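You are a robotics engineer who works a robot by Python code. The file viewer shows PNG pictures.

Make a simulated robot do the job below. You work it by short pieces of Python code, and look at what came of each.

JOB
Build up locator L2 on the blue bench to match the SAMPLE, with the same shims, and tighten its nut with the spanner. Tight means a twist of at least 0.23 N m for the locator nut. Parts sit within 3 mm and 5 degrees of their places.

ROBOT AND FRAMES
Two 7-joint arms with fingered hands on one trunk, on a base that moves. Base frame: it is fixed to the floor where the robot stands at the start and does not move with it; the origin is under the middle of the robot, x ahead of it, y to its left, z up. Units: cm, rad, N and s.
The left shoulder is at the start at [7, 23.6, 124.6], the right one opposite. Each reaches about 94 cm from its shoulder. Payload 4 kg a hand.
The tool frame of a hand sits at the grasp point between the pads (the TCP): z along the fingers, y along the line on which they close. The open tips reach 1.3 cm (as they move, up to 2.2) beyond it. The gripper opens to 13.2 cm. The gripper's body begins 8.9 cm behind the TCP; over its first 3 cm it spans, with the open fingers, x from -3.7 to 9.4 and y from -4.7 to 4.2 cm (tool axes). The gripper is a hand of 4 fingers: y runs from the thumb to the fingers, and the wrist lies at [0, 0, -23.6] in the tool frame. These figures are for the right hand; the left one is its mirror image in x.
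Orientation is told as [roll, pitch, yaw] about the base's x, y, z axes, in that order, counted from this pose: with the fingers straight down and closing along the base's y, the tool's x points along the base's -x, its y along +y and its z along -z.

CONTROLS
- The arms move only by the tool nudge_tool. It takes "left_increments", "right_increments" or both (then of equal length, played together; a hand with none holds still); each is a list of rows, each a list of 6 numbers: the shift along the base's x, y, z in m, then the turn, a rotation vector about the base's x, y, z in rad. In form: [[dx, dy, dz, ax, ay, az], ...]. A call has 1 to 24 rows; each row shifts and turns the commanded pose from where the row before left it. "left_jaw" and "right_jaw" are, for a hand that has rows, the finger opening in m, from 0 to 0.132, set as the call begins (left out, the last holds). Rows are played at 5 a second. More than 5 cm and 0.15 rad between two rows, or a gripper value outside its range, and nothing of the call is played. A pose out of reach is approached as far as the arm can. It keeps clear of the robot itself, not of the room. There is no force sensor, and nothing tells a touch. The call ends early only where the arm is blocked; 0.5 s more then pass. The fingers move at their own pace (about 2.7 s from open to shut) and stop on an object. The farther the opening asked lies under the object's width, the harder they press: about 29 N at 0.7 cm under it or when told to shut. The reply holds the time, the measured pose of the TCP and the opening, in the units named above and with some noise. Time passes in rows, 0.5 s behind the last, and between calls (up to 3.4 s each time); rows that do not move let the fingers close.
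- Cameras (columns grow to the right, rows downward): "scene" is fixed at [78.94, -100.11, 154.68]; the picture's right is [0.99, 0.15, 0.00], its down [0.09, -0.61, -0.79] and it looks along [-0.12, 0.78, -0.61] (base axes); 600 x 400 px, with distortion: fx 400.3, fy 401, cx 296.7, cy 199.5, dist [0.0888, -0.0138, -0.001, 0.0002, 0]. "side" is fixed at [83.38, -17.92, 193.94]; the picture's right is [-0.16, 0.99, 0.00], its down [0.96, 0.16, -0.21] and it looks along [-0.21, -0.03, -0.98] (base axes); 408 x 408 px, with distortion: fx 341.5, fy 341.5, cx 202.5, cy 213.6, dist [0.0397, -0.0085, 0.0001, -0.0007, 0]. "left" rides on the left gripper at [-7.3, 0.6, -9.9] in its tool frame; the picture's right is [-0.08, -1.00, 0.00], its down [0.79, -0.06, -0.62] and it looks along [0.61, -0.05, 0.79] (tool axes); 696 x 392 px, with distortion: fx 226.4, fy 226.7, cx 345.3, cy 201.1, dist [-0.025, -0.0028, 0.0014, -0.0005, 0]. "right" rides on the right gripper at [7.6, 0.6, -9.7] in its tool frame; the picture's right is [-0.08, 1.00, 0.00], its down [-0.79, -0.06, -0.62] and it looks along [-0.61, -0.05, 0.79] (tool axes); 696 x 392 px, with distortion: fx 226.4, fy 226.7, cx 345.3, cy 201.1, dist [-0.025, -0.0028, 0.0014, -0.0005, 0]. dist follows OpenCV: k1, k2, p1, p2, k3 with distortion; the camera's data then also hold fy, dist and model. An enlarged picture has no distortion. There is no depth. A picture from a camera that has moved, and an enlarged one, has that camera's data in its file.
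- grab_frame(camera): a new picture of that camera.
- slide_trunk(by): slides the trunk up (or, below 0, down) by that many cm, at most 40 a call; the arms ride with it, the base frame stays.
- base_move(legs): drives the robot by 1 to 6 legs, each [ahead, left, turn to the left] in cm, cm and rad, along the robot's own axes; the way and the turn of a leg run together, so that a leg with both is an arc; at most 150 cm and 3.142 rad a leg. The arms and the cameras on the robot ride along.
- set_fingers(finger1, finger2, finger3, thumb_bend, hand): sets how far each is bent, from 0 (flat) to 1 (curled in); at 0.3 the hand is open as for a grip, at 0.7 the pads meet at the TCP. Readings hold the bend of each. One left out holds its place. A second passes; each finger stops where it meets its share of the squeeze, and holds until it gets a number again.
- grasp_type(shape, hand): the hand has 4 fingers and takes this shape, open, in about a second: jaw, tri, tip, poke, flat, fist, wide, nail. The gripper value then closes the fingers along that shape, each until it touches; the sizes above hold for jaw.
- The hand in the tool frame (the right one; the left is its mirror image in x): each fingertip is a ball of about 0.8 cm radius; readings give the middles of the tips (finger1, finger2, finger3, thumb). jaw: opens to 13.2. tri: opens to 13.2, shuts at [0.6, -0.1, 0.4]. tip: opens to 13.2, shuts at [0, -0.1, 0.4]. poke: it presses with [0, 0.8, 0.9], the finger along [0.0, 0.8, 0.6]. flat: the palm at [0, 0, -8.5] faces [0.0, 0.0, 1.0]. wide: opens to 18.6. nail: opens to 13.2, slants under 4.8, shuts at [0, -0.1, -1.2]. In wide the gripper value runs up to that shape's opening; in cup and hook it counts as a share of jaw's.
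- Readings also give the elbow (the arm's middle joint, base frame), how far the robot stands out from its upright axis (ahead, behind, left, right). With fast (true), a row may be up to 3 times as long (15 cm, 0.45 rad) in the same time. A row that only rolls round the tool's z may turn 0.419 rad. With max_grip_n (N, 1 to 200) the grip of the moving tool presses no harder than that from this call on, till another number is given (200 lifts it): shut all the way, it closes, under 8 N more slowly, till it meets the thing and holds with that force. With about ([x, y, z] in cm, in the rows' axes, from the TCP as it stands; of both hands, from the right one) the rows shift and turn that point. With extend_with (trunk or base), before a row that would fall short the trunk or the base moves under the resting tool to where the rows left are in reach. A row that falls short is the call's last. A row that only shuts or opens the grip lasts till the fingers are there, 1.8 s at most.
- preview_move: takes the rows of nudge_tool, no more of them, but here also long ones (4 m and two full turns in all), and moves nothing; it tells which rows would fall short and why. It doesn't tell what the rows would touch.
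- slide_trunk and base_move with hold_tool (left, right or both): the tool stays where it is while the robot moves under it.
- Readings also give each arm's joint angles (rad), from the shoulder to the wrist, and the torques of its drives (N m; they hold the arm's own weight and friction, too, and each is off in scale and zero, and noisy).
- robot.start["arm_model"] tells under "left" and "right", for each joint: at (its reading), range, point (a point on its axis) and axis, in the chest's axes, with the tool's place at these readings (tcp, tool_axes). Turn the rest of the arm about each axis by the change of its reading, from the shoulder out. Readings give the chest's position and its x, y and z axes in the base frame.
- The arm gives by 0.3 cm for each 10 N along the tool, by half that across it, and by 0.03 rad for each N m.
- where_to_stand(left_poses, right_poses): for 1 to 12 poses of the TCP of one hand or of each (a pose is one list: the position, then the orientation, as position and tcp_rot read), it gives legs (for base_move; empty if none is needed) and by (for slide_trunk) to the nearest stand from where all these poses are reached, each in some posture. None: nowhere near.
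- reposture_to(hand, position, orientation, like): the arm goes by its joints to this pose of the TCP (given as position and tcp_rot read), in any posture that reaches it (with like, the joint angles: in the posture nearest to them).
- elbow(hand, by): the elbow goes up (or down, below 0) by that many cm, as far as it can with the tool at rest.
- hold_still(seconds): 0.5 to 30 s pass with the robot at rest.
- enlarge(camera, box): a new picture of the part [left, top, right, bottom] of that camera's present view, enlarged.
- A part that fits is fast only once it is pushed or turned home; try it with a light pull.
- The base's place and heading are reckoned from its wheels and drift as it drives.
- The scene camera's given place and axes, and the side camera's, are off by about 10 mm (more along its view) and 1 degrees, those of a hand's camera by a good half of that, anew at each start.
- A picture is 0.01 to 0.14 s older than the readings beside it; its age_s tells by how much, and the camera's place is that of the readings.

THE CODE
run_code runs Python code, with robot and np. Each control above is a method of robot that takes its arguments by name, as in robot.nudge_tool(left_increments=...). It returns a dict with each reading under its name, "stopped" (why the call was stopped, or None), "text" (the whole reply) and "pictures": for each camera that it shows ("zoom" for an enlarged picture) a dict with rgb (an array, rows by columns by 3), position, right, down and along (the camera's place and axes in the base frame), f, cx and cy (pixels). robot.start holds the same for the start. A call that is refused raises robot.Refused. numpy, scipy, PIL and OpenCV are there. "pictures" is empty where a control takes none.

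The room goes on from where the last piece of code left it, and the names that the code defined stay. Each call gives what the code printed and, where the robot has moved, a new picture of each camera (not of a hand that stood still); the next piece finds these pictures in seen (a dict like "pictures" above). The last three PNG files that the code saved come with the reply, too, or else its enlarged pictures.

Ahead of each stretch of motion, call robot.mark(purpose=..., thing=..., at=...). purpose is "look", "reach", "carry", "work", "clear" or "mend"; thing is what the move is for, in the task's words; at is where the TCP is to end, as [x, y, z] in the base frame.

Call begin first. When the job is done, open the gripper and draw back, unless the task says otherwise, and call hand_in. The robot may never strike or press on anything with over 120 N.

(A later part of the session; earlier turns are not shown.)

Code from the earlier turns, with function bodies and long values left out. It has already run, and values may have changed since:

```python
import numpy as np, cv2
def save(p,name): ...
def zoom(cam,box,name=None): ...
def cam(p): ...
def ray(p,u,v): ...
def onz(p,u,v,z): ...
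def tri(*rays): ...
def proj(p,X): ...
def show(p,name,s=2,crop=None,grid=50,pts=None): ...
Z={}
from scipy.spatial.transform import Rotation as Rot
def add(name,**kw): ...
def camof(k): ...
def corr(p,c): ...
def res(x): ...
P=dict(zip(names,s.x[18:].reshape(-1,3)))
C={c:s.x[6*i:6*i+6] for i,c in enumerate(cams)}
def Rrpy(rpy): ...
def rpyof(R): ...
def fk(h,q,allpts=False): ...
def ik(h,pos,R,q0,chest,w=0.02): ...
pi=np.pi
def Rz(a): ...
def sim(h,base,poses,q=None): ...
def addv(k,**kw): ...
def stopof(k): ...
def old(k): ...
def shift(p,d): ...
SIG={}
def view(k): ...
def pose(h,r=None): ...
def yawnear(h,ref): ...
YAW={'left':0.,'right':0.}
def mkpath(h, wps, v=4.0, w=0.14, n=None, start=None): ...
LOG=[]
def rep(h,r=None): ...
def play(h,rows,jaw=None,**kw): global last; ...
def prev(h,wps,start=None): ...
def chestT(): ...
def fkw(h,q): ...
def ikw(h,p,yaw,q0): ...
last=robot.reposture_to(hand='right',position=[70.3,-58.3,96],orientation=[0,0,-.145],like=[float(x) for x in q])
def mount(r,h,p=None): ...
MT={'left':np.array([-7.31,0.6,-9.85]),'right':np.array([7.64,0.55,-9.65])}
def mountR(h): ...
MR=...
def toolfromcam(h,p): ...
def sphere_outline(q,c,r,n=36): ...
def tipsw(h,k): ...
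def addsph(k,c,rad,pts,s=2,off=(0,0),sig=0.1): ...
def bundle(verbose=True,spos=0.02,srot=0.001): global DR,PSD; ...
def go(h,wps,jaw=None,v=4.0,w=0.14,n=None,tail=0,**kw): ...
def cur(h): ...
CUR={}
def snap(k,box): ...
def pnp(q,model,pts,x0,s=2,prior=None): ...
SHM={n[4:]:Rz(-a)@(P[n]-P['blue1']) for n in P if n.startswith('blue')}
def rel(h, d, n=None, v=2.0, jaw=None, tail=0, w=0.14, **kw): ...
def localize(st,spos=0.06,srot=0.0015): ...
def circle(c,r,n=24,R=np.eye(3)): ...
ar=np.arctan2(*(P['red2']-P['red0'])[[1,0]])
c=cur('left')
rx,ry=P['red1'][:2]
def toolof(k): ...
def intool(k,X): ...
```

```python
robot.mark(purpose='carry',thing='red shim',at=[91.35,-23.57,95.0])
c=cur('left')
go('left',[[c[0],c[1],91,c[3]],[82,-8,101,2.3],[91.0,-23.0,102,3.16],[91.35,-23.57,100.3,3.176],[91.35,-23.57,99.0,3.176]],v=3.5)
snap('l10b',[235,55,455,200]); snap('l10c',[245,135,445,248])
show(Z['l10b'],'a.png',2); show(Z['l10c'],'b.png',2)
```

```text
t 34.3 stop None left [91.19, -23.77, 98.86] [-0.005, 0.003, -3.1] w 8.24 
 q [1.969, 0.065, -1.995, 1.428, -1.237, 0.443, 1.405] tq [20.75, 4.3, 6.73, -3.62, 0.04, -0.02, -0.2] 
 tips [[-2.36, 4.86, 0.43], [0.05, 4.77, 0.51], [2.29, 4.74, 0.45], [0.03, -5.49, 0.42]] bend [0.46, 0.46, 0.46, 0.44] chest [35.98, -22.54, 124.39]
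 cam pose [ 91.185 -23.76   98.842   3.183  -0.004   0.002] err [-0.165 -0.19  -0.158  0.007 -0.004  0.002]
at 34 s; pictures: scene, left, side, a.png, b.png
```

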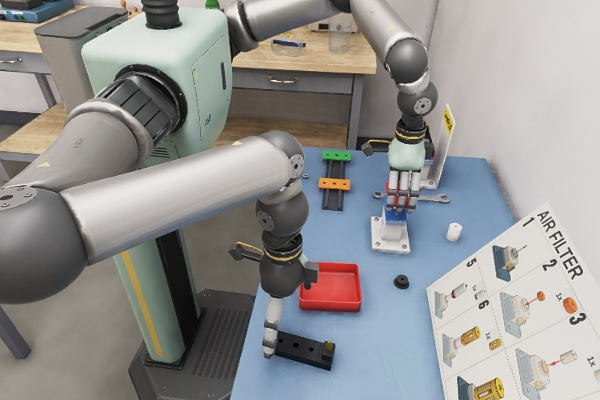

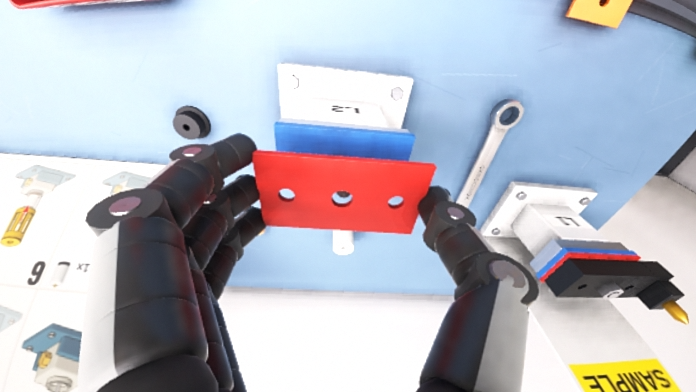

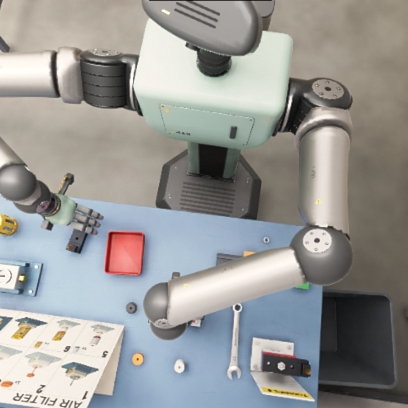

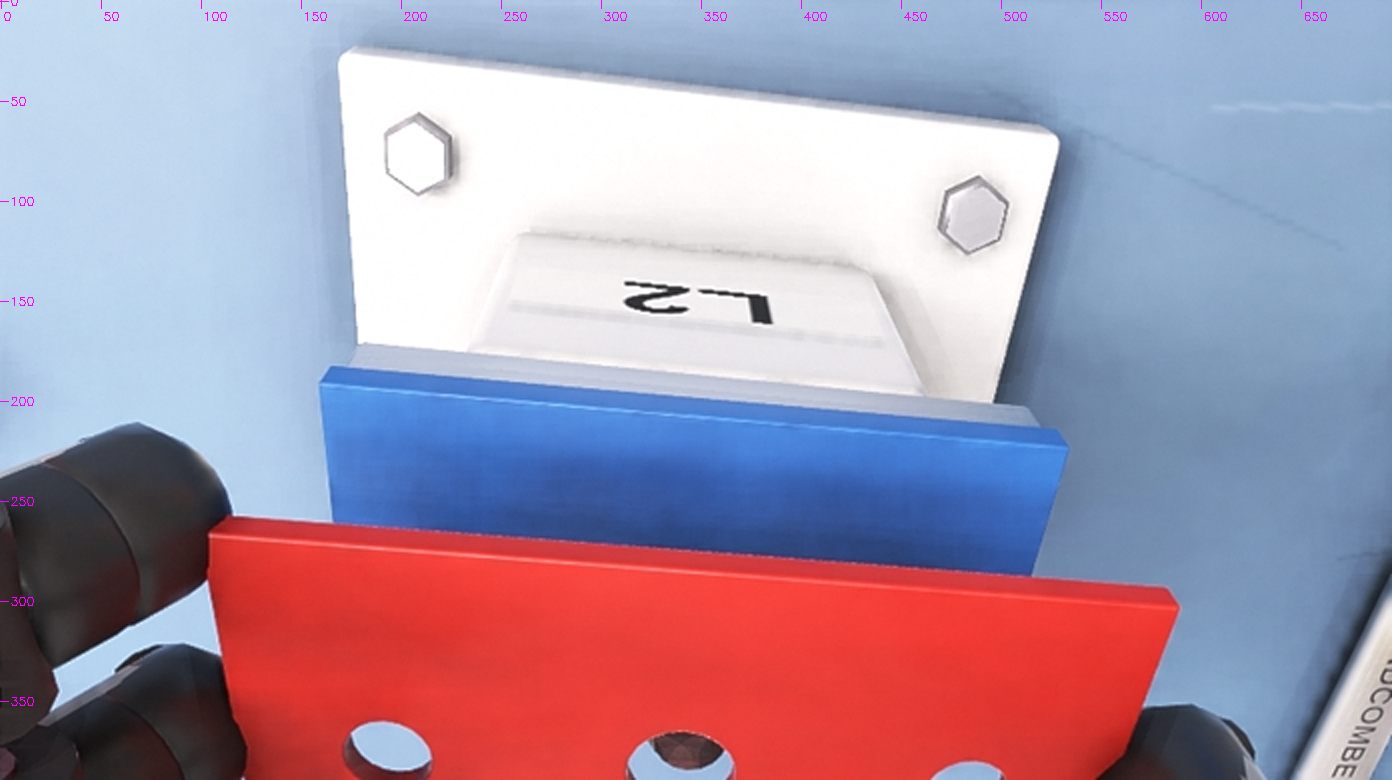

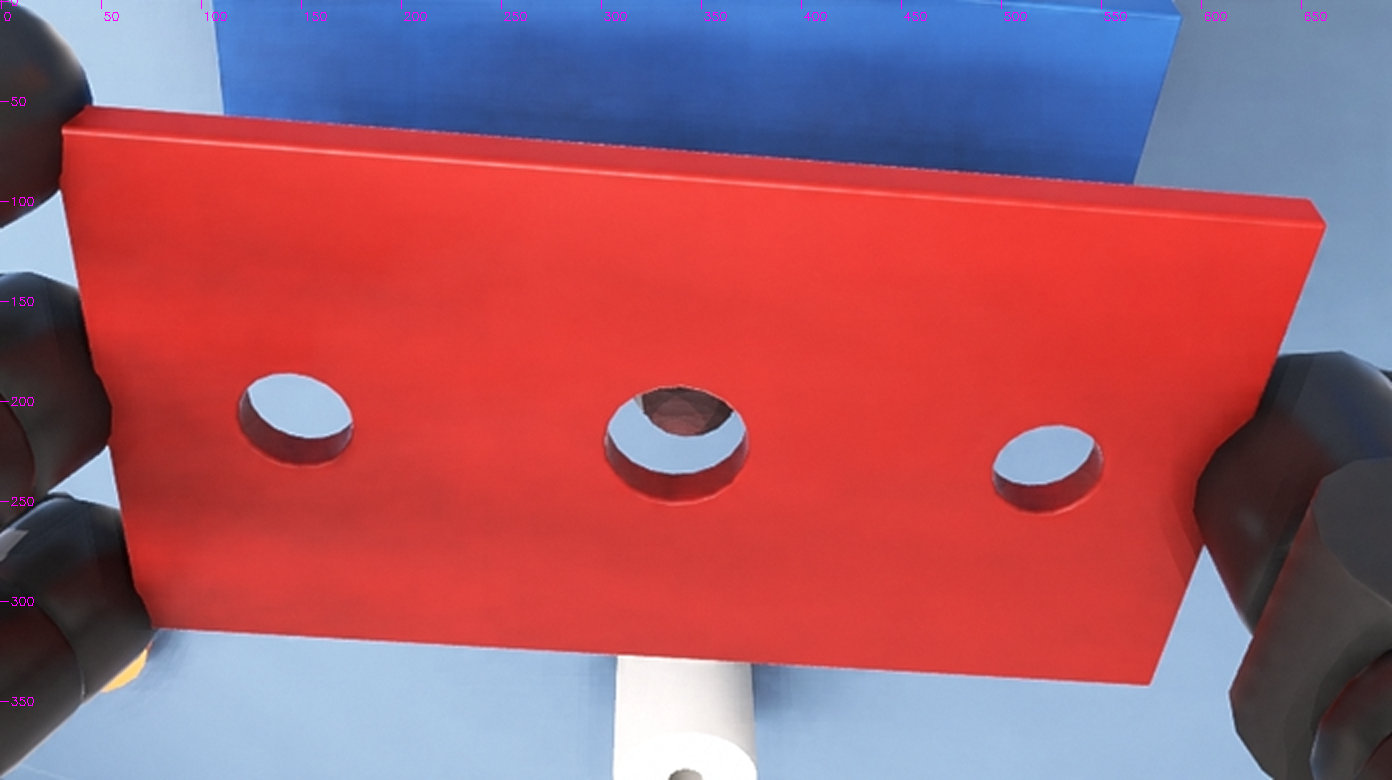

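```python
P['stud']=P['stud']; 
addv('l10b',b00=(417,155),b01=(975,217))
addv('l10c',stud=(688,395)); SIG['l10c']=1.5
localize('l10')
RM={'0':(295,419),'1':(676,445),'2':(1047,469),'c01':(62,130),'c11':(1326,226),'c10':(1150,685),'c00':(152,628)}
xs=pnp(view('l10c'),SHM,RM,[91.3,-23.3,99,0,0,1.6])
L2c=(P['dA']+P['dB']+P['stud'])/3; aL=np.arctan2(*(P['dB']-P['dA'])[[1,0]]); print(L2c,aL,L2c[:2]-xs[:2],aL-xs[5])
q=view('l10b')
for uv in [(319,383),(1068,448)]: print(onz(q,uv[0]/2-.25,uv[1]/2-.25,P['p00'][2]+.5))
print([L2c+Rz(aL)@SHM[k] for k in('c01','c11')])
q=view('l10c'); show(Z['l10c'],'a.png',4,crop=(250,150,430,280),pts=proj(q,circle(P['stud'],.42)))
```

```text
loc l10 [ 0.027  0.036 -0.016 -0.    -0.    -0.   ] res [-0.359 -0.022 -0.143 -0.144  0.669  0.41 ]
 pnp [ 91.254 -23.413  98.588  -0.01   -0.016   1.615] sd [0.008 0.006 0.011 0.004 0.003 0.002] maxres px 2.0776703857377186
[ 91.335 -23.304  96.677] 1.598531356363998 [0.081 0.109] -0.016078061064813465
[ 89.19  -27.926  94.393]
[ 88.877 -18.901  94.393]
[array([ 89.095, -27.834,  96.675]), array([ 88.847, -18.9  ,  96.675])]
at 34 s; pictures: a.png
```

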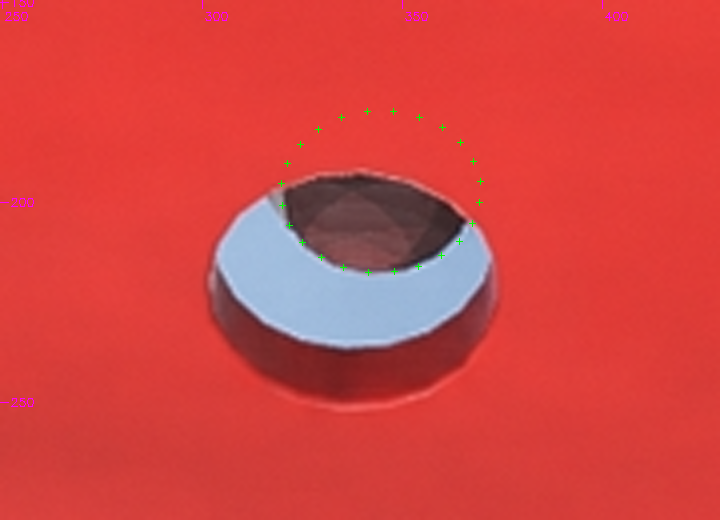

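```python
rows=[[0.0008,0.0011,-0.001,0,0,-0.016],[0,0,-0.003,0,0,0]]+[[0,0,-0.006,0,0,0]]*5+[[0,0,-0.003,0,0,0],[0,0,-0.001,0,0,0]]
play('left',rows); rep('left'); print(cur('left'))
snap('l11b',[200,60,490,250]); show(Z['l11b'],'a.png',2)
Z['sc11']=zoom('scene',[360,180,435,230]); show(Z['sc11'],'c.png',2)
```

```text
t 36.3 stop None left [91.24, -23.55, 95.09] [-0.002, -0.002, -3.119] w 8.24 
 q [1.913, 0.061, -2.035, 1.431, -1.18, 0.394, 1.401] tq [18.35, 5.01, 5.61, -2.88, -0.54, -0.27, -0.14] 
 tips [[-2.36, 4.86, 0.43], [0.05, 4.77, 0.51], [2.29, 4.74, 0.45], [-0.02, -5.35, 0.41]] bend [0.45, 0.46, 0.46, 0.45] chest [35.86, -22.73, 124.59]
[ 91.215 -23.564  95.119   3.164  -0.001  -0.001]
at 36 s; pictures: scene, left, side, a.png, c.png
```

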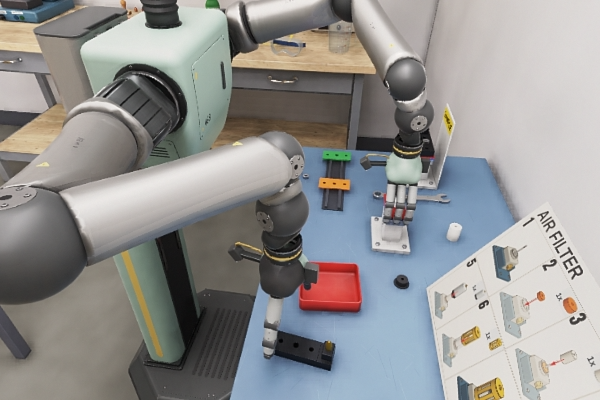

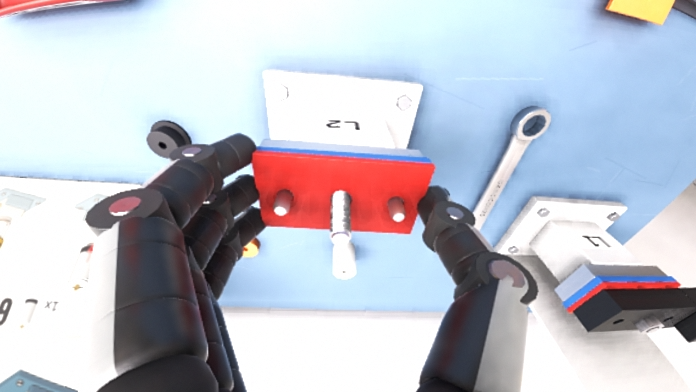

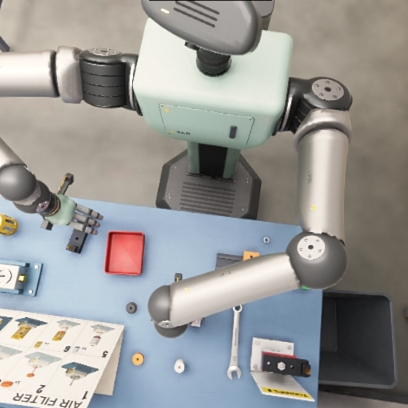

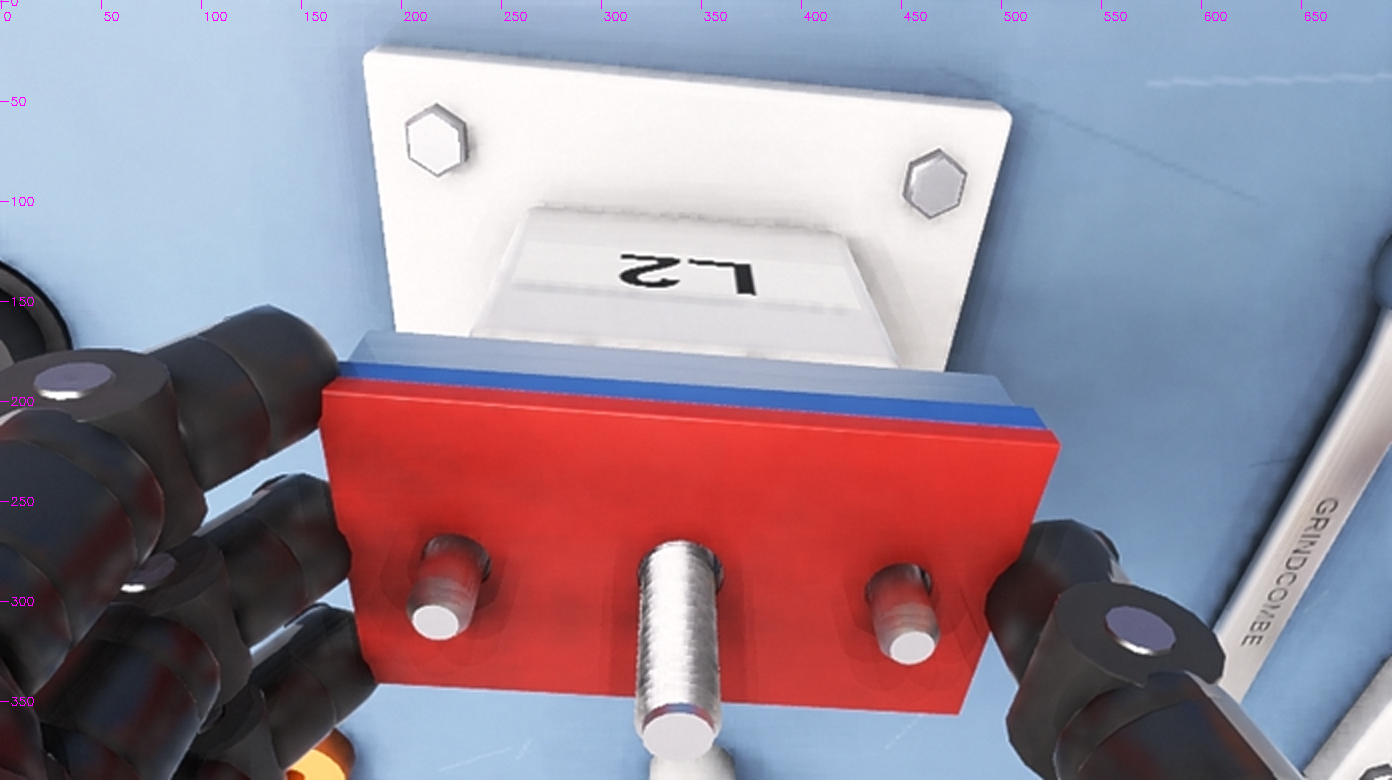

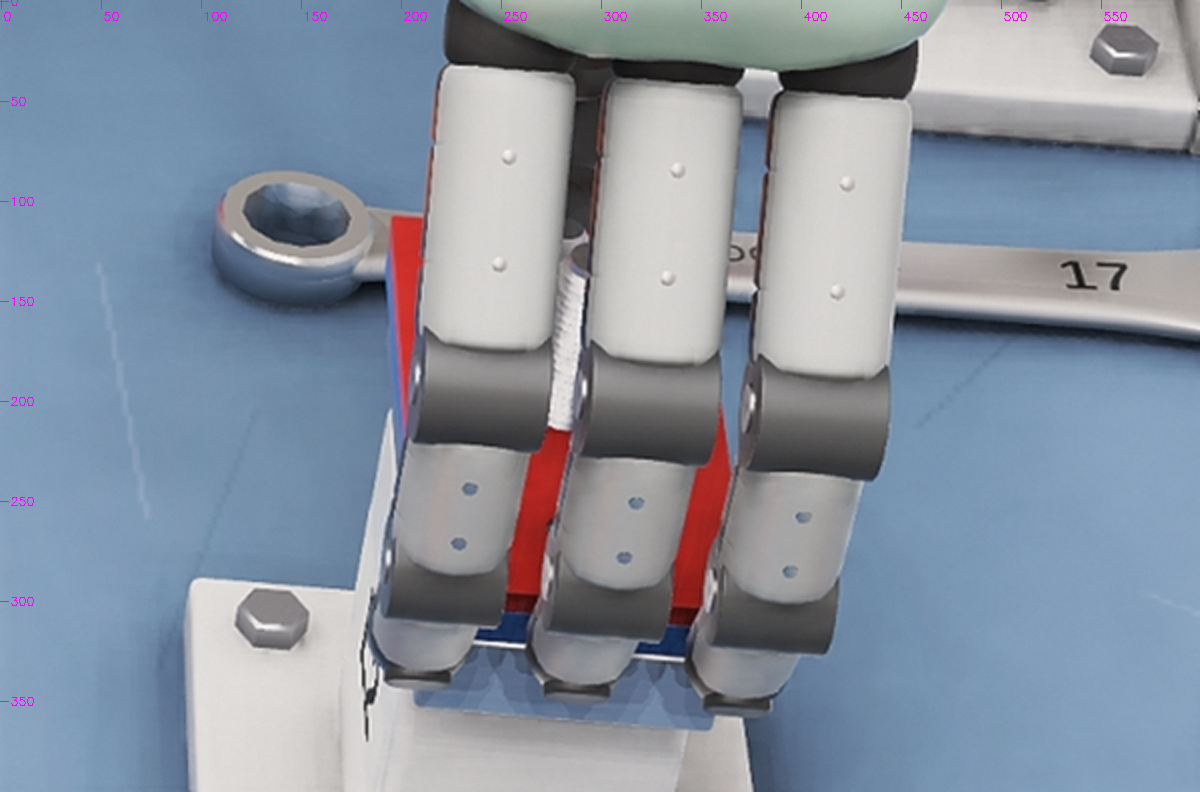

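```python
snap('r12f',[430,100,570,240]); snap('r12t',[150,155,270,225]); snap('r12a',[230,85,480,235])
def tipsw2(h,k):
    c=CUR[k]; R=Rrpy([c[4],c[5],c[3]]); return np.array(last[h+'_fingertips'])@R.T+c[:3]
for k,f in(('r12f','a.png'),('r12t','b.png')):
    pts=np.vstack([sphere_outline(view(k),c,rr) for c,rr in zip(tipsw2('right',k),[.8,.8,.8,.95])])
    show(Z[k],f,2,pts=pts)
show(Z['r12a'],'c.png',2); print(CUR['r12a'])
```

```text
[ 70.406 -58.266  95.965  -0.148   0.001   0.004]
at 36 s; pictures: a.png, b.png, c.png
```

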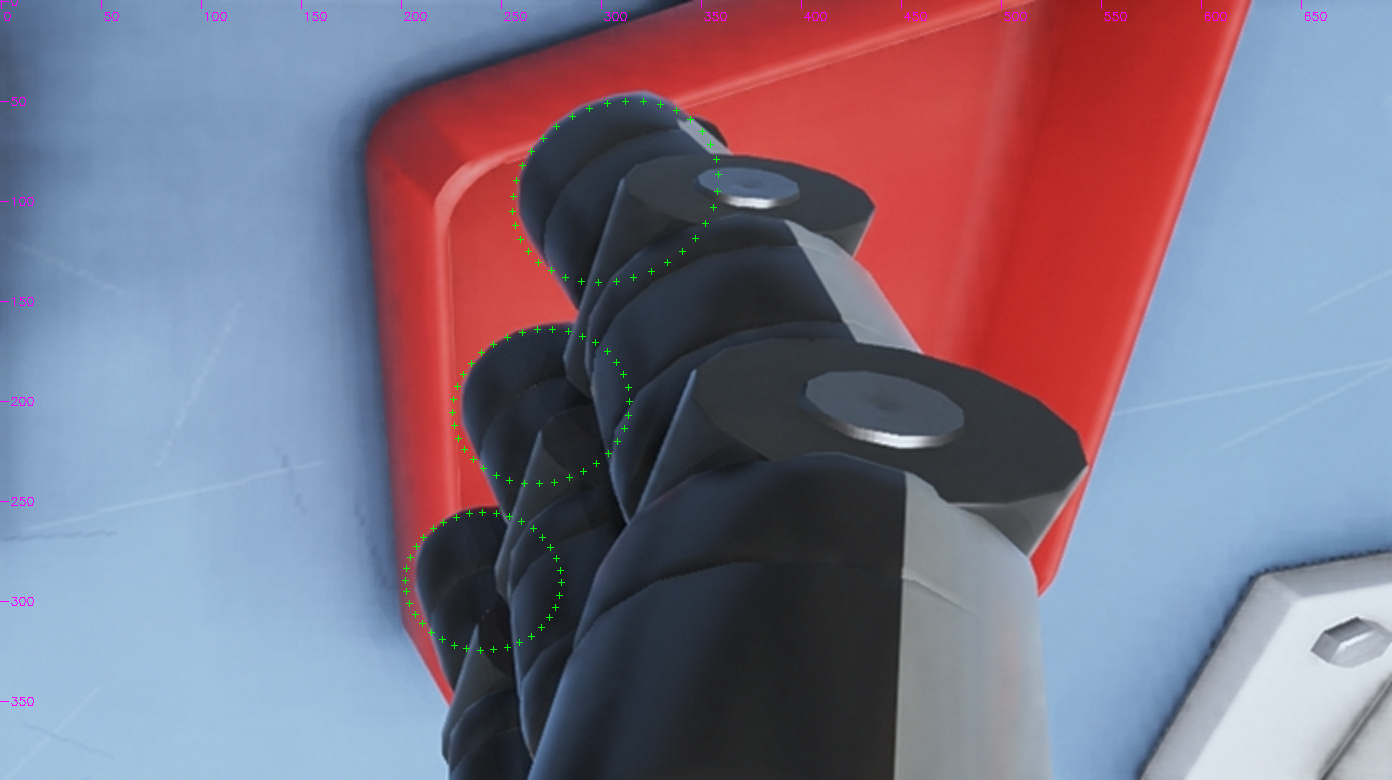

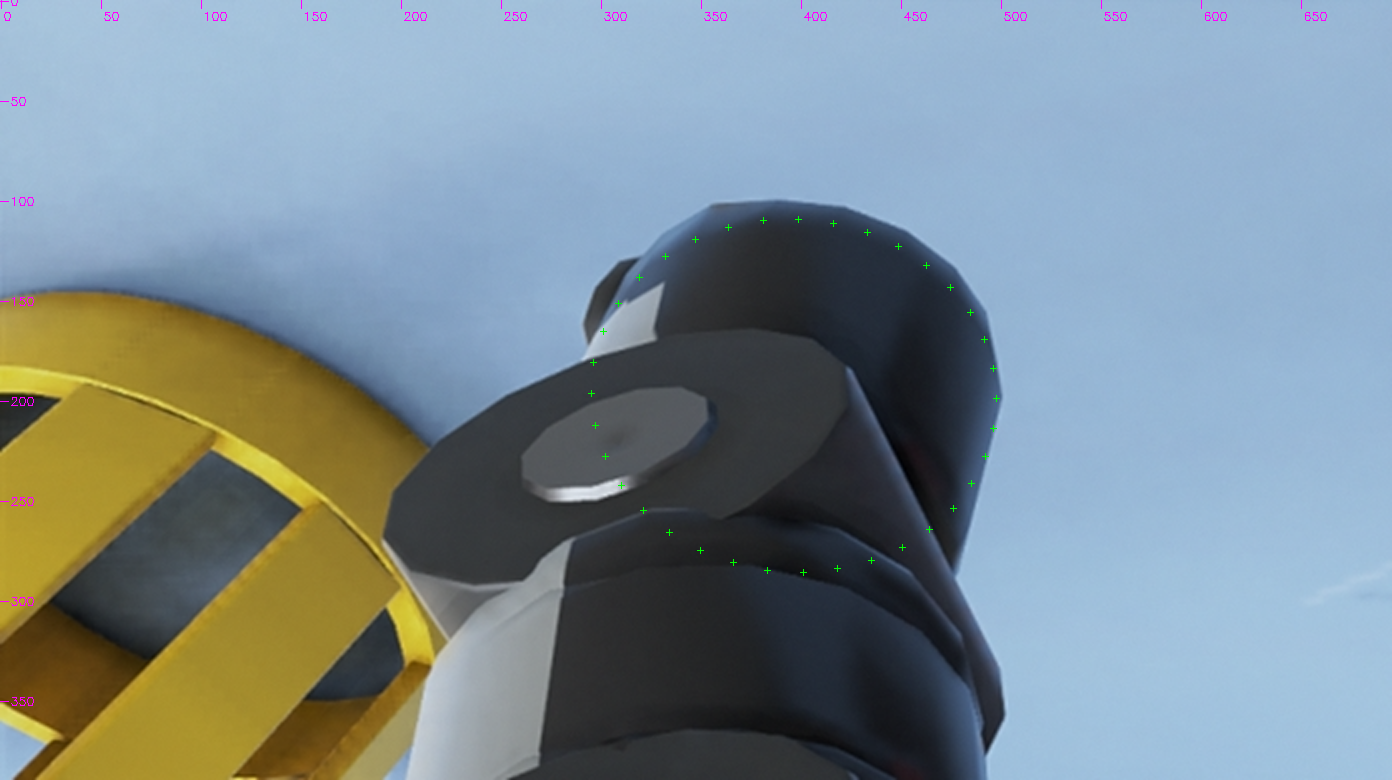

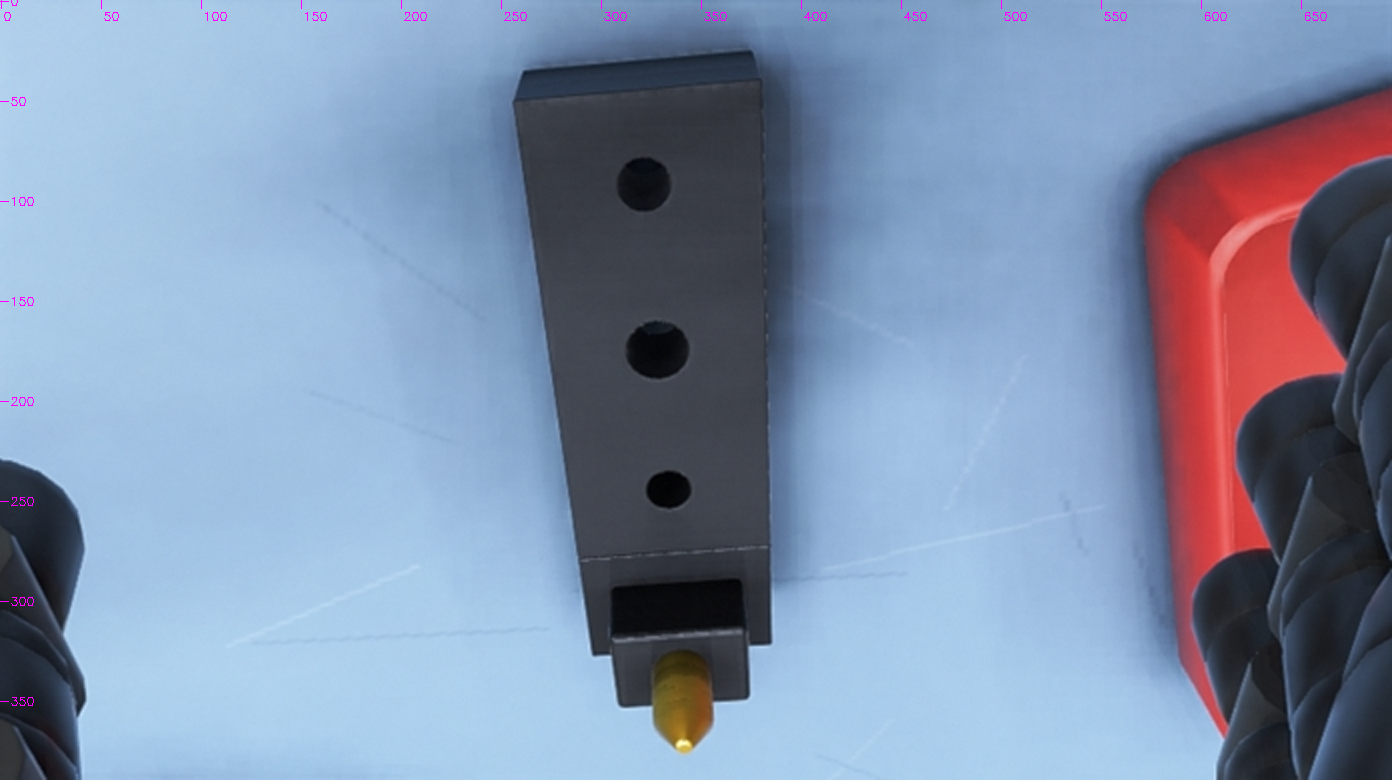

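```python
tw=tipsw2('right','r12f')
addsph('r12f',tw[0],.8,[(610,94),(545,133),(519,195),(530,240)])
addsph('r12f',tw[1],.8,[(550,323),(490,347),(462,400),(472,445)])
addsph('r12f',tw[2],.8,[(485,507),(438,527),(415,575),(422,615)])
addsph('r12t',tw[3],.95,[(790,199),(905,232),(985,313),(1000,400)],sig=.13)
addv('r12a',blk0=(644,184),blk1=(657,349),blk2=(668,490),blkc00=(514,101),blkc01=(762,79),blkb00=(524,71),blkb01=(752,51),pin=(684,746))
addv('l11b',b00=(435,143),b01=(936,186),dA=(435,621),dB=(911,647),stud=(678,736))
bundle(spos=0.05,srot=0.0012)
ab=np.arctan2(*(P['blk2']-P['blk0'])[[1,0]]); print('block',P['blk0'],P['blk1'],P['blk2'],ab,P['blkb00'],P['nut'])
q=view('si_sh1'); W=np.array([onz(q,X/2-.25,Y/2-.25,P['nut'][2]) for X,Y in [(736,148),(722,114),(686,110),(660,140),(674,177),(713,180)]]); d=W-W.mean(0)
print(W.mean(0),np.linalg.norm(d,axis=1),np.degrees(np.arctan2(d[:,1],d[:,0]))%60)
q=view('l1a'); W=np.array([onz(q,X/2-.25,Y/2-.25,P['nut'][2]) for X,Y in [(777,640),(812,642),(828,668),(813,695),(779,693),(763,666)]]); d=W-W.mean(0)
print(W.mean(0),np.linalg.norm(d,axis=1),np.degrees(np.arctan2(d[:,1],d[:,0]))%60)
Z['si_nut']=zoom('side',[232,206,300,274]); show(Z['si_nut'],'a.png',8,crop=(160,160,250,250),grid=10)
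```

```text
cost 71.95748477284891 nobs 244 drift [ 0.222  0.025 -0.003]
scene [-0.141  0.017 -1.47  -0.002  0.001 -0.006] sd [0.197 0.119 0.151 0.001 0.002 0.002]
side [-0.219  0.319  1.157 -0.01   0.     0.002] sd [0.171 0.199 0.108 0.002 0.001 0.002]
right [ 0.095  1.083 -0.318  0.005  0.002 -0.002] sd [0.053 0.058 0.07  0.002 0.001 0.001]
left [ 0.29  -0.313  0.197 -0.002  0.015 -0.001] sd [0.031 0.039 0.047 0.001 0.001 0.001]
l1 [ 0.06  -0.008 -0.005  0.     0.001  0.001]
l10 [ 0.017  0.022 -0.01  -0.    -0.    -0.   ]
l11 [ 0.029  0.057 -0.014 -0.     0.     0.   ]
l2 [-0.019 -0.093 -0.022  0.     0.    -0.001]
l3 [-0.049  0.048 -0.026 -0.    -0.    -0.   ]
l5 [ 0.03  -0.025  0.028  0.001 -0.     0.   ]
l6 [-0.038 -0.069  0.027  0.    -0.    -0.   ]
l7 [-0.02  -0.006  0.012 -0.     0.     0.   ]
l8 [-0.001  0.047  0.012 -0.001 -0.     0.   ]
r0 [ 0.004  0.005 -0.006 -0.     0.    -0.   ]
r1 [ 0.055  0.02  -0.032  0.     0.001  0.   ]
r12 [-0.048 -0.008  0.003  0.    -0.001 -0.   ]
r2 [-0.006 -0.003  0.032 -0.    -0.    -0.   ]
sph [ 0.265  0.683  0.836  0.699  0.769  0.333  0.21  -0.186  0.379 -0.113 -0.236  0.201  0.279 -0.27  -0.811 -0.235 -0.268 -0.16  -0.57  -1.215 -1.011 -0.745
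  0.462  0.43   0.18   0.128  0.211  0.078 -0.149 -0.04   0.293 -0.02  -0.318  0.191  0.44   0.145 -0.01  -0.216]
  out jaw0 r1a [ 2.107 -0.886]
block [ 69.656 -58.095  86.987] [ 72.619 -58.523  86.985] [ 75.586 -58.952  86.987] -0.14352466237002548 [ 67.922 -59.84   85.041] [66.852 -0.597 85.802]
[66.88  -0.621 85.802] [0.983 1.039 0.964 1.012 1.082 0.988] [33.915 30.285 26.543 31.669 30.361 29.217]
[66.882 -0.625 85.802] [0.935 1.069 1.021 0.948 1.085 1.004] [27.107 22.826 33.528 25.961 23.123 31.547]
at 36 s; pictures: a.png
```

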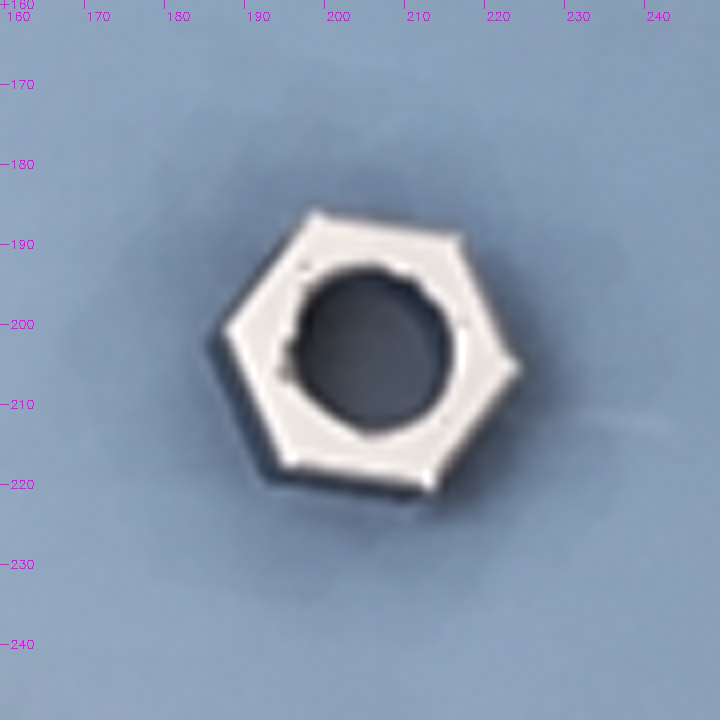

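```python
prev('left',[[91.2,-23.5,100.5,3.164],[66.87,-.6,92,2.637],[66.87,-.6,85,2.637],[66.87,-.6,90,2.637],[80,-12,102,3.6],[91.33,-23.3,102,4.6],[91.33,-23.3,97,4.6],[91.33,-23.3,97,-1.0]])
gb=P['blk1']+1.5*np.array([np.cos(ab),np.sin(ab),0]); print(gb)
prev('right',[[gb[0],gb[1],86.7,ab],[gb[0],gb[1],93,ab],[82,-42,102,.6],[91.3,-21.8,103,aL],[91.3,-21.8,96.5,aL]])
```

```text
left hand would fall short: row 2, 3, 4 (row 2: joint 4, 5 at its end (1 is at the shoulder); short by 2.6 cm and 0.035 rad; another posture of the arm reaches the last pose; with extend_with the robot looks for a place from which the rows are in reach)
left fingertips at the last pose, as now bent (base frame): [[96.7, -22.5, 96.5], [95.4, -20.6, 96.5], [94.2, -18.7, 96.5], [86.8, -26.1, 96.7]]
[ 74.104 -58.737  86.985]
right hand would fall short: row 4, 5 (row 4: the arm would meet the other arm; short by 12.0 cm and 0.541 rad; the last pose is in reach with the trunk moved by -40.0 cm; with extend_with the robot looks for a place from which the rows are in reach)
right fingertips at the last pose, as now bent (base frame): [[83.9, -24.4, 96.0], [83.9, -22.1, 96.0], [83.8, -19.8, 96.0], [98.7, -21.7, 96.1]]
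at 36 s; pictures: scene, side
```

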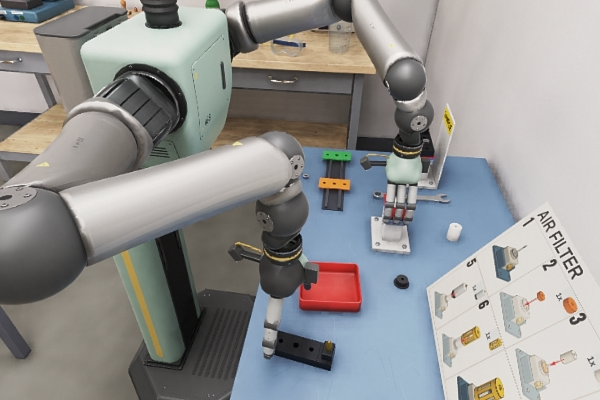

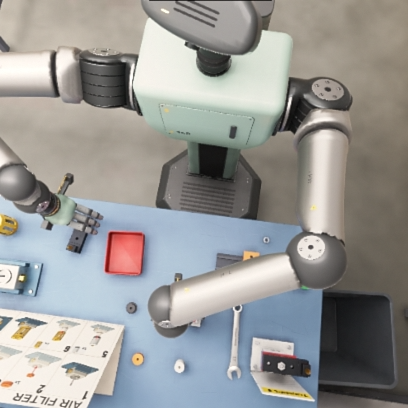

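```python
def ikw(h,p,yaw,q0,dz=0):
    c,A=chestT(); return ik(h,A.T@(np.array(p)-c-[0,0,dz]),A.T@Rrpy([0,0,yaw]),np.array(q0,float),np.zeros(3))
for dz in (0,6,10,14):
    print('dz',dz)
    q=np.array(last['left_joint angles'])
    for p,y in [([78,-10,101],2.9),([66.87,-.6,92],2.637),([66.87,-.6,88],2.637),([66.87,-.6,84.6],2.637),([80,-12,102],3.6),([91.33,-23.3,97],4.5),([98.5,-5,84.5],3.2),([85,-31,97],4.1)]:
        q,e=ikw('left',p,y,q,dz); print('  L',p,q,round(e,2))
    q=np.array(last['right_joint angles'])
    for p,y in [([74,-58.7,86.7],ab),([82,-42,102],.6),([91.3,-21.8,96.5],aL)]:
        q,e=ikw('right',p,y,q,dz); print('  R',p,q,round(e,2))
```

```text
dz 0
  L [78, -10, 101] [ 2.139  0.554 -1.99   2.175 -1.213  0.335  1.349] 0.0
  L [66.87, -0.6, 92] [ 1.666  0.952 -1.751  2.513 -1.466 -0.026  1.059] 1.25
  L [66.87, -0.6, 88] [ 1.572  0.95  -1.813  2.51  -1.425 -0.194  1.052] 0.0
  L [66.87, -0.6, 84.6] [ 1.489  0.939 -1.86   2.448 -1.374 -0.303  0.992] 0.0
  L [80, -12, 102] [ 1.923  0.534 -1.71   2.051 -1.466  0.286  1.98 ] 0.0
  L [91.33, -23.3, 97] [ 1.773  0.109 -1.769  1.347 -1.443  0.234  2.603] 0.0
  L [98.5, -5, 84.5] [ 1.764  0.298 -2.304  1.255 -0.967  0.375  1.074] 0.0
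  L [85, -31, 97] [ 1.868 -0.052 -1.849  1.461 -1.309  0.327  2.483] 0.0
  R [74, -58.7, 86.7] [ 2.035  1.182 -2.376  2.176 -1.169 -0.066  1.044] 0.0
  R [82, -42, 102] [ 2.195  0.652 -2.098  2.055 -1.237  0.371  0.725] 0.0
  R [91.3, -21.8, 96.5] [ 2.056 -0.031 -2.236  1.448 -0.947  0.559 -0.117] 0.0
dz 6
  L [78, -10, 101] [ 2.032  0.524 -2.073  2.163 -1.138  0.189  1.348] 0.0
  L [66.87, -0.6, 92] [ 1.895  0.811 -2.303  2.482 -1.081 -0.234  1.036] 0.0
  L [66.87, -0.6, 88] [ 1.781  0.785 -2.341  2.405 -1.018 -0.333  0.972] 0.0
  L [66.87, -0.6, 84.6] [ 1.689  0.763 -2.365  2.332 -0.956 -0.398  0.911] 0.0
  L [80, -12, 102] [ 1.959  0.491 -1.957  2.065 -1.237  0.208  2.011] 0.0
  L [91.33, -23.3, 97] [ 1.742  0.085 -1.923  1.356 -1.274  0.237  2.645] 0.0
  L [98.5, -5, 84.5] [ 1.714  0.2   -2.513  1.199 -0.726  0.428  1.192] 0.0
  L [85, -31, 97] [ 1.839 -0.093 -2.01   1.464 -1.134  0.313  2.536] 0.0
  R [74, -58.7, 86.7] [ 1.867  1.127 -2.405  2.089 -1.013 -0.156  0.997] 0.0
  R [82, -42, 102] [ 2.08   0.64  -2.151  2.052 -1.159  0.24   0.733] 0.0
  R [91.3, -21.8, 96.5] [ 1.947 -0.054 -2.283  1.419 -0.891  0.474 -0.108] 0.0
dz 10
  L [78, -10, 101] [ 1.957  0.5   -2.128  2.136 -1.088  0.099  1.334] 0.0
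  L [66.87, -0.6, 92] [ 1.806  0.767 -2.375  2.406 -0.989 -0.329  0.975] 0.0
  L [66.87, -0.6, 88] [ 1.697  0.741 -2.402  2.319 -0.918 -0.403  0.906] 0.0
  L [66.87, -0.6, 84.6] [ 1.608  0.717 -2.419  2.239 -0.851 -0.447  0.844] 0.0
  L [80, -12, 102] [ 1.89   0.472 -2.01   2.043 -1.185  0.124  2.001] 0.0
  L [91.33, -23.3, 97] [ 1.668  0.073 -1.946  1.318 -1.235  0.184  2.627] 0.0
  L [98.5, -5, 84.5] [ 1.63   0.161 -2.557  1.114 -0.661  0.43   1.204] 0.0
  L [85, -31, 97] [ 1.767 -0.112 -2.055  1.428 -1.093  0.262  2.525] 0.0
  R [74, -58.7, 86.7] [ 1.753  1.08  -2.414  2.016 -0.909 -0.196  0.965] 0.0
  R [82, -42, 102] [ 2.001  0.624 -2.187  2.031 -1.107  0.158  0.726] 0.0
  R [91.3, -21.8, 96.5] [ 1.872 -0.076 -2.322  1.381 -0.851  0.429 -0.108] 0.0
dz 14
  L [78, -10, 101] [ 1.88   0.472 -2.18   2.094 -1.035  0.019  1.311] 0.0
  L [66.87, -0.6, 92] [ 1.721  0.719 -2.438  2.321 -0.887 -0.398  0.912] 0.0
  L [66.87, -0.6, 88] [ 1.616  0.691 -2.456  2.225 -0.811 -0.447  0.842] 0.0
  L [66.87, -0.6, 84.6] [ 1.53   0.664 -2.468  2.138 -0.743 -0.473  0.784] 0.0
  L [80, -12, 102] [ 1.82   0.45  -2.063  2.007 -1.132  0.047  1.981] 0.0
  L [91.33, -23.3, 97] [ 1.592  0.056 -1.968  1.264 -1.196  0.137  2.598] 0.0
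  L [98.5, -5, 84.5] [ 1.526  0.128 -2.566  0.997 -0.634  0.432  1.183] 0.0
  L [85, -31, 97] [ 1.674 -0.126 -2.074  1.369 -1.081  0.199  2.488] 0.0
  R [74, -58.7, 86.7] [ 1.64   1.028 -2.417  1.933 -0.809 -0.22   0.934] 0.0
  R [82, -42, 102] [ 1.92   0.604 -2.223  1.996 -1.052  0.085  0.71 ] 0.0
  R [91.3, -21.8, 96.5] [ 1.795 -0.103 -2.366  1.328 -0.808  0.395 -0.112] 0.0
at 36 s; pictures: none, as the robot has not moved
```

```python
robot.mark(purpose='clear',thing='red shim',at=[91.2,-23.5,104])
play('left',[[0.]*6]*2,jaw=10.8)
last=robot.slide_trunk(by=9,hold_tool='right'); rep('left'); rep('right')
def go2(wl,wr,jl=None,jr=None,v=3.6,**kw):
    global last
    cl,cr=cur('left'),cur('right')
    n=max(len(mkpath('left',wl,v,start=cl)[0]),len(mkpath('right',wr,v,start=cr)[0]))
    a,Ga=mkpath('left',wl,v,n=n,start=cl); b,Gb=mkpath('right',wr,v,n=n,start=cr)
    if jl is not None: kw['left_jaw']=jl/100
    if jr is not None: kw['right_jaw']=jr/100
    last=robot.nudge_tool(left_increments=a,right_increments=b,**kw); LOG.append(last)
    YAW['left']=Ga[-1][3]; YAW['right']=Gb[-1][3]
    for h,G in(('left',Ga),('right',Gb)):
        rep(h); c=cur(h); print(' pose',c,'err',c-G[-1])
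    if last['stopped']: print(last['text'])
if not last['stopped']:
    robot.mark(purpose='reach',thing='locator block',at=[gb[0],gb[1],86.75])
    go2([[79,-11,101,2.9],[66.87,-.6,91.5,2.637]],[[gb[0],gb[1],90.5,ab],[gb[0],gb[1],86.75,ab]],jl=5.0,jr=6.0)
    snap('r13a',[200,20,500,300]); show(Z['r13a'],'a.png',2)
    Z['sc13']=zoom('scene',[360,180,435,230]); show(Z['sc13'],'c.png',2)
```

```text
t 40.0 stop None left [91.22, -23.49, 104.11] [-0.005, 0.0, -3.118] w 10.83 
 q [1.916, 0.061, -2.035, 1.433, -1.182, 0.398, 1.403] tq [19.99, 4.36, 6.92, -3.62, 0.05, -0.02, -0.17] 
 tips [[-2.33, 6.23, 0.44], [0.01, 6.16, 0.49], [2.32, 6.23, 0.53], [-0.01, -6.34, 0.45]] bend [0.37, 0.37, 0.37, 0.37] chest [35.91, -22.68, 133.24]
t 40.0 stop None right [70.33, -58.35, 95.9] [0.001, 0.006, -0.148] w 13.21 
 q [2.093, 1.274, -2.409, 2.313, -1.225, -0.112, 1.094] tq [11.87, -7.5, 9.39, -0.55, -0.02, 0.22, 0.04] 
 tips [[2.34, 7.38, 0.4], [0.01, 7.39, 0.5], [-2.33, 7.37, 0.5], [-0.03, -7.49, 0.36]] bend [0.3, 0.3, 0.3, 0.3] chest [35.91, -22.68, 133.24]
t 42.9 stop None left [66.93, -0.62, 91.45] [0.001, -0.001, 2.643] w 4.99 
 q [1.674, 0.859, -2.168, 2.426, -1.161, -0.337, 0.986] tq [10.8, 0.41, 5.04, 1.9, 0.12, -0.01, -0.14] 
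 tips [[-2.3, 3.31, 0.49], [0.01, 3.25, 0.46], [2.29, 3.29, 0.51], [-0.04, -3.36, 0.36]] bend [0.55, 0.55, 0.55, 0.55] chest [35.81, -22.35, 133.3]
 pose [66.891 -0.662 91.455  2.642  0.003 -0.   ] err [ 0.021 -0.062 -0.045  0.005  0.003 -0.   ]
t 42.9 stop None right [73.98, -58.65, 86.86] [-0.002, -0.003, -0.14] w 5.94 
 q [1.59, 1.178, -2.133, 2.042, -1.073, -0.237, 0.934] tq [12.9, -0.79, 8.76, 0.54, 0.17, 0.1, 0.0] 
 tips [[2.25, 3.83, 0.48], [0.03, 3.75, 0.46], [-2.28, 3.82, 0.53], [0.04, -3.89, 0.29]] bend [0.52, 0.52, 0.52, 0.52] chest [35.81, -22.35, 133.3]
 pose [ 74.082 -58.686  86.793  -0.139  -0.003  -0.002] err [-0.022  0.052  0.043  0.004 -0.003 -0.002]
at 43 s; pictures: scene, right, left, side, a.png, c.png
```

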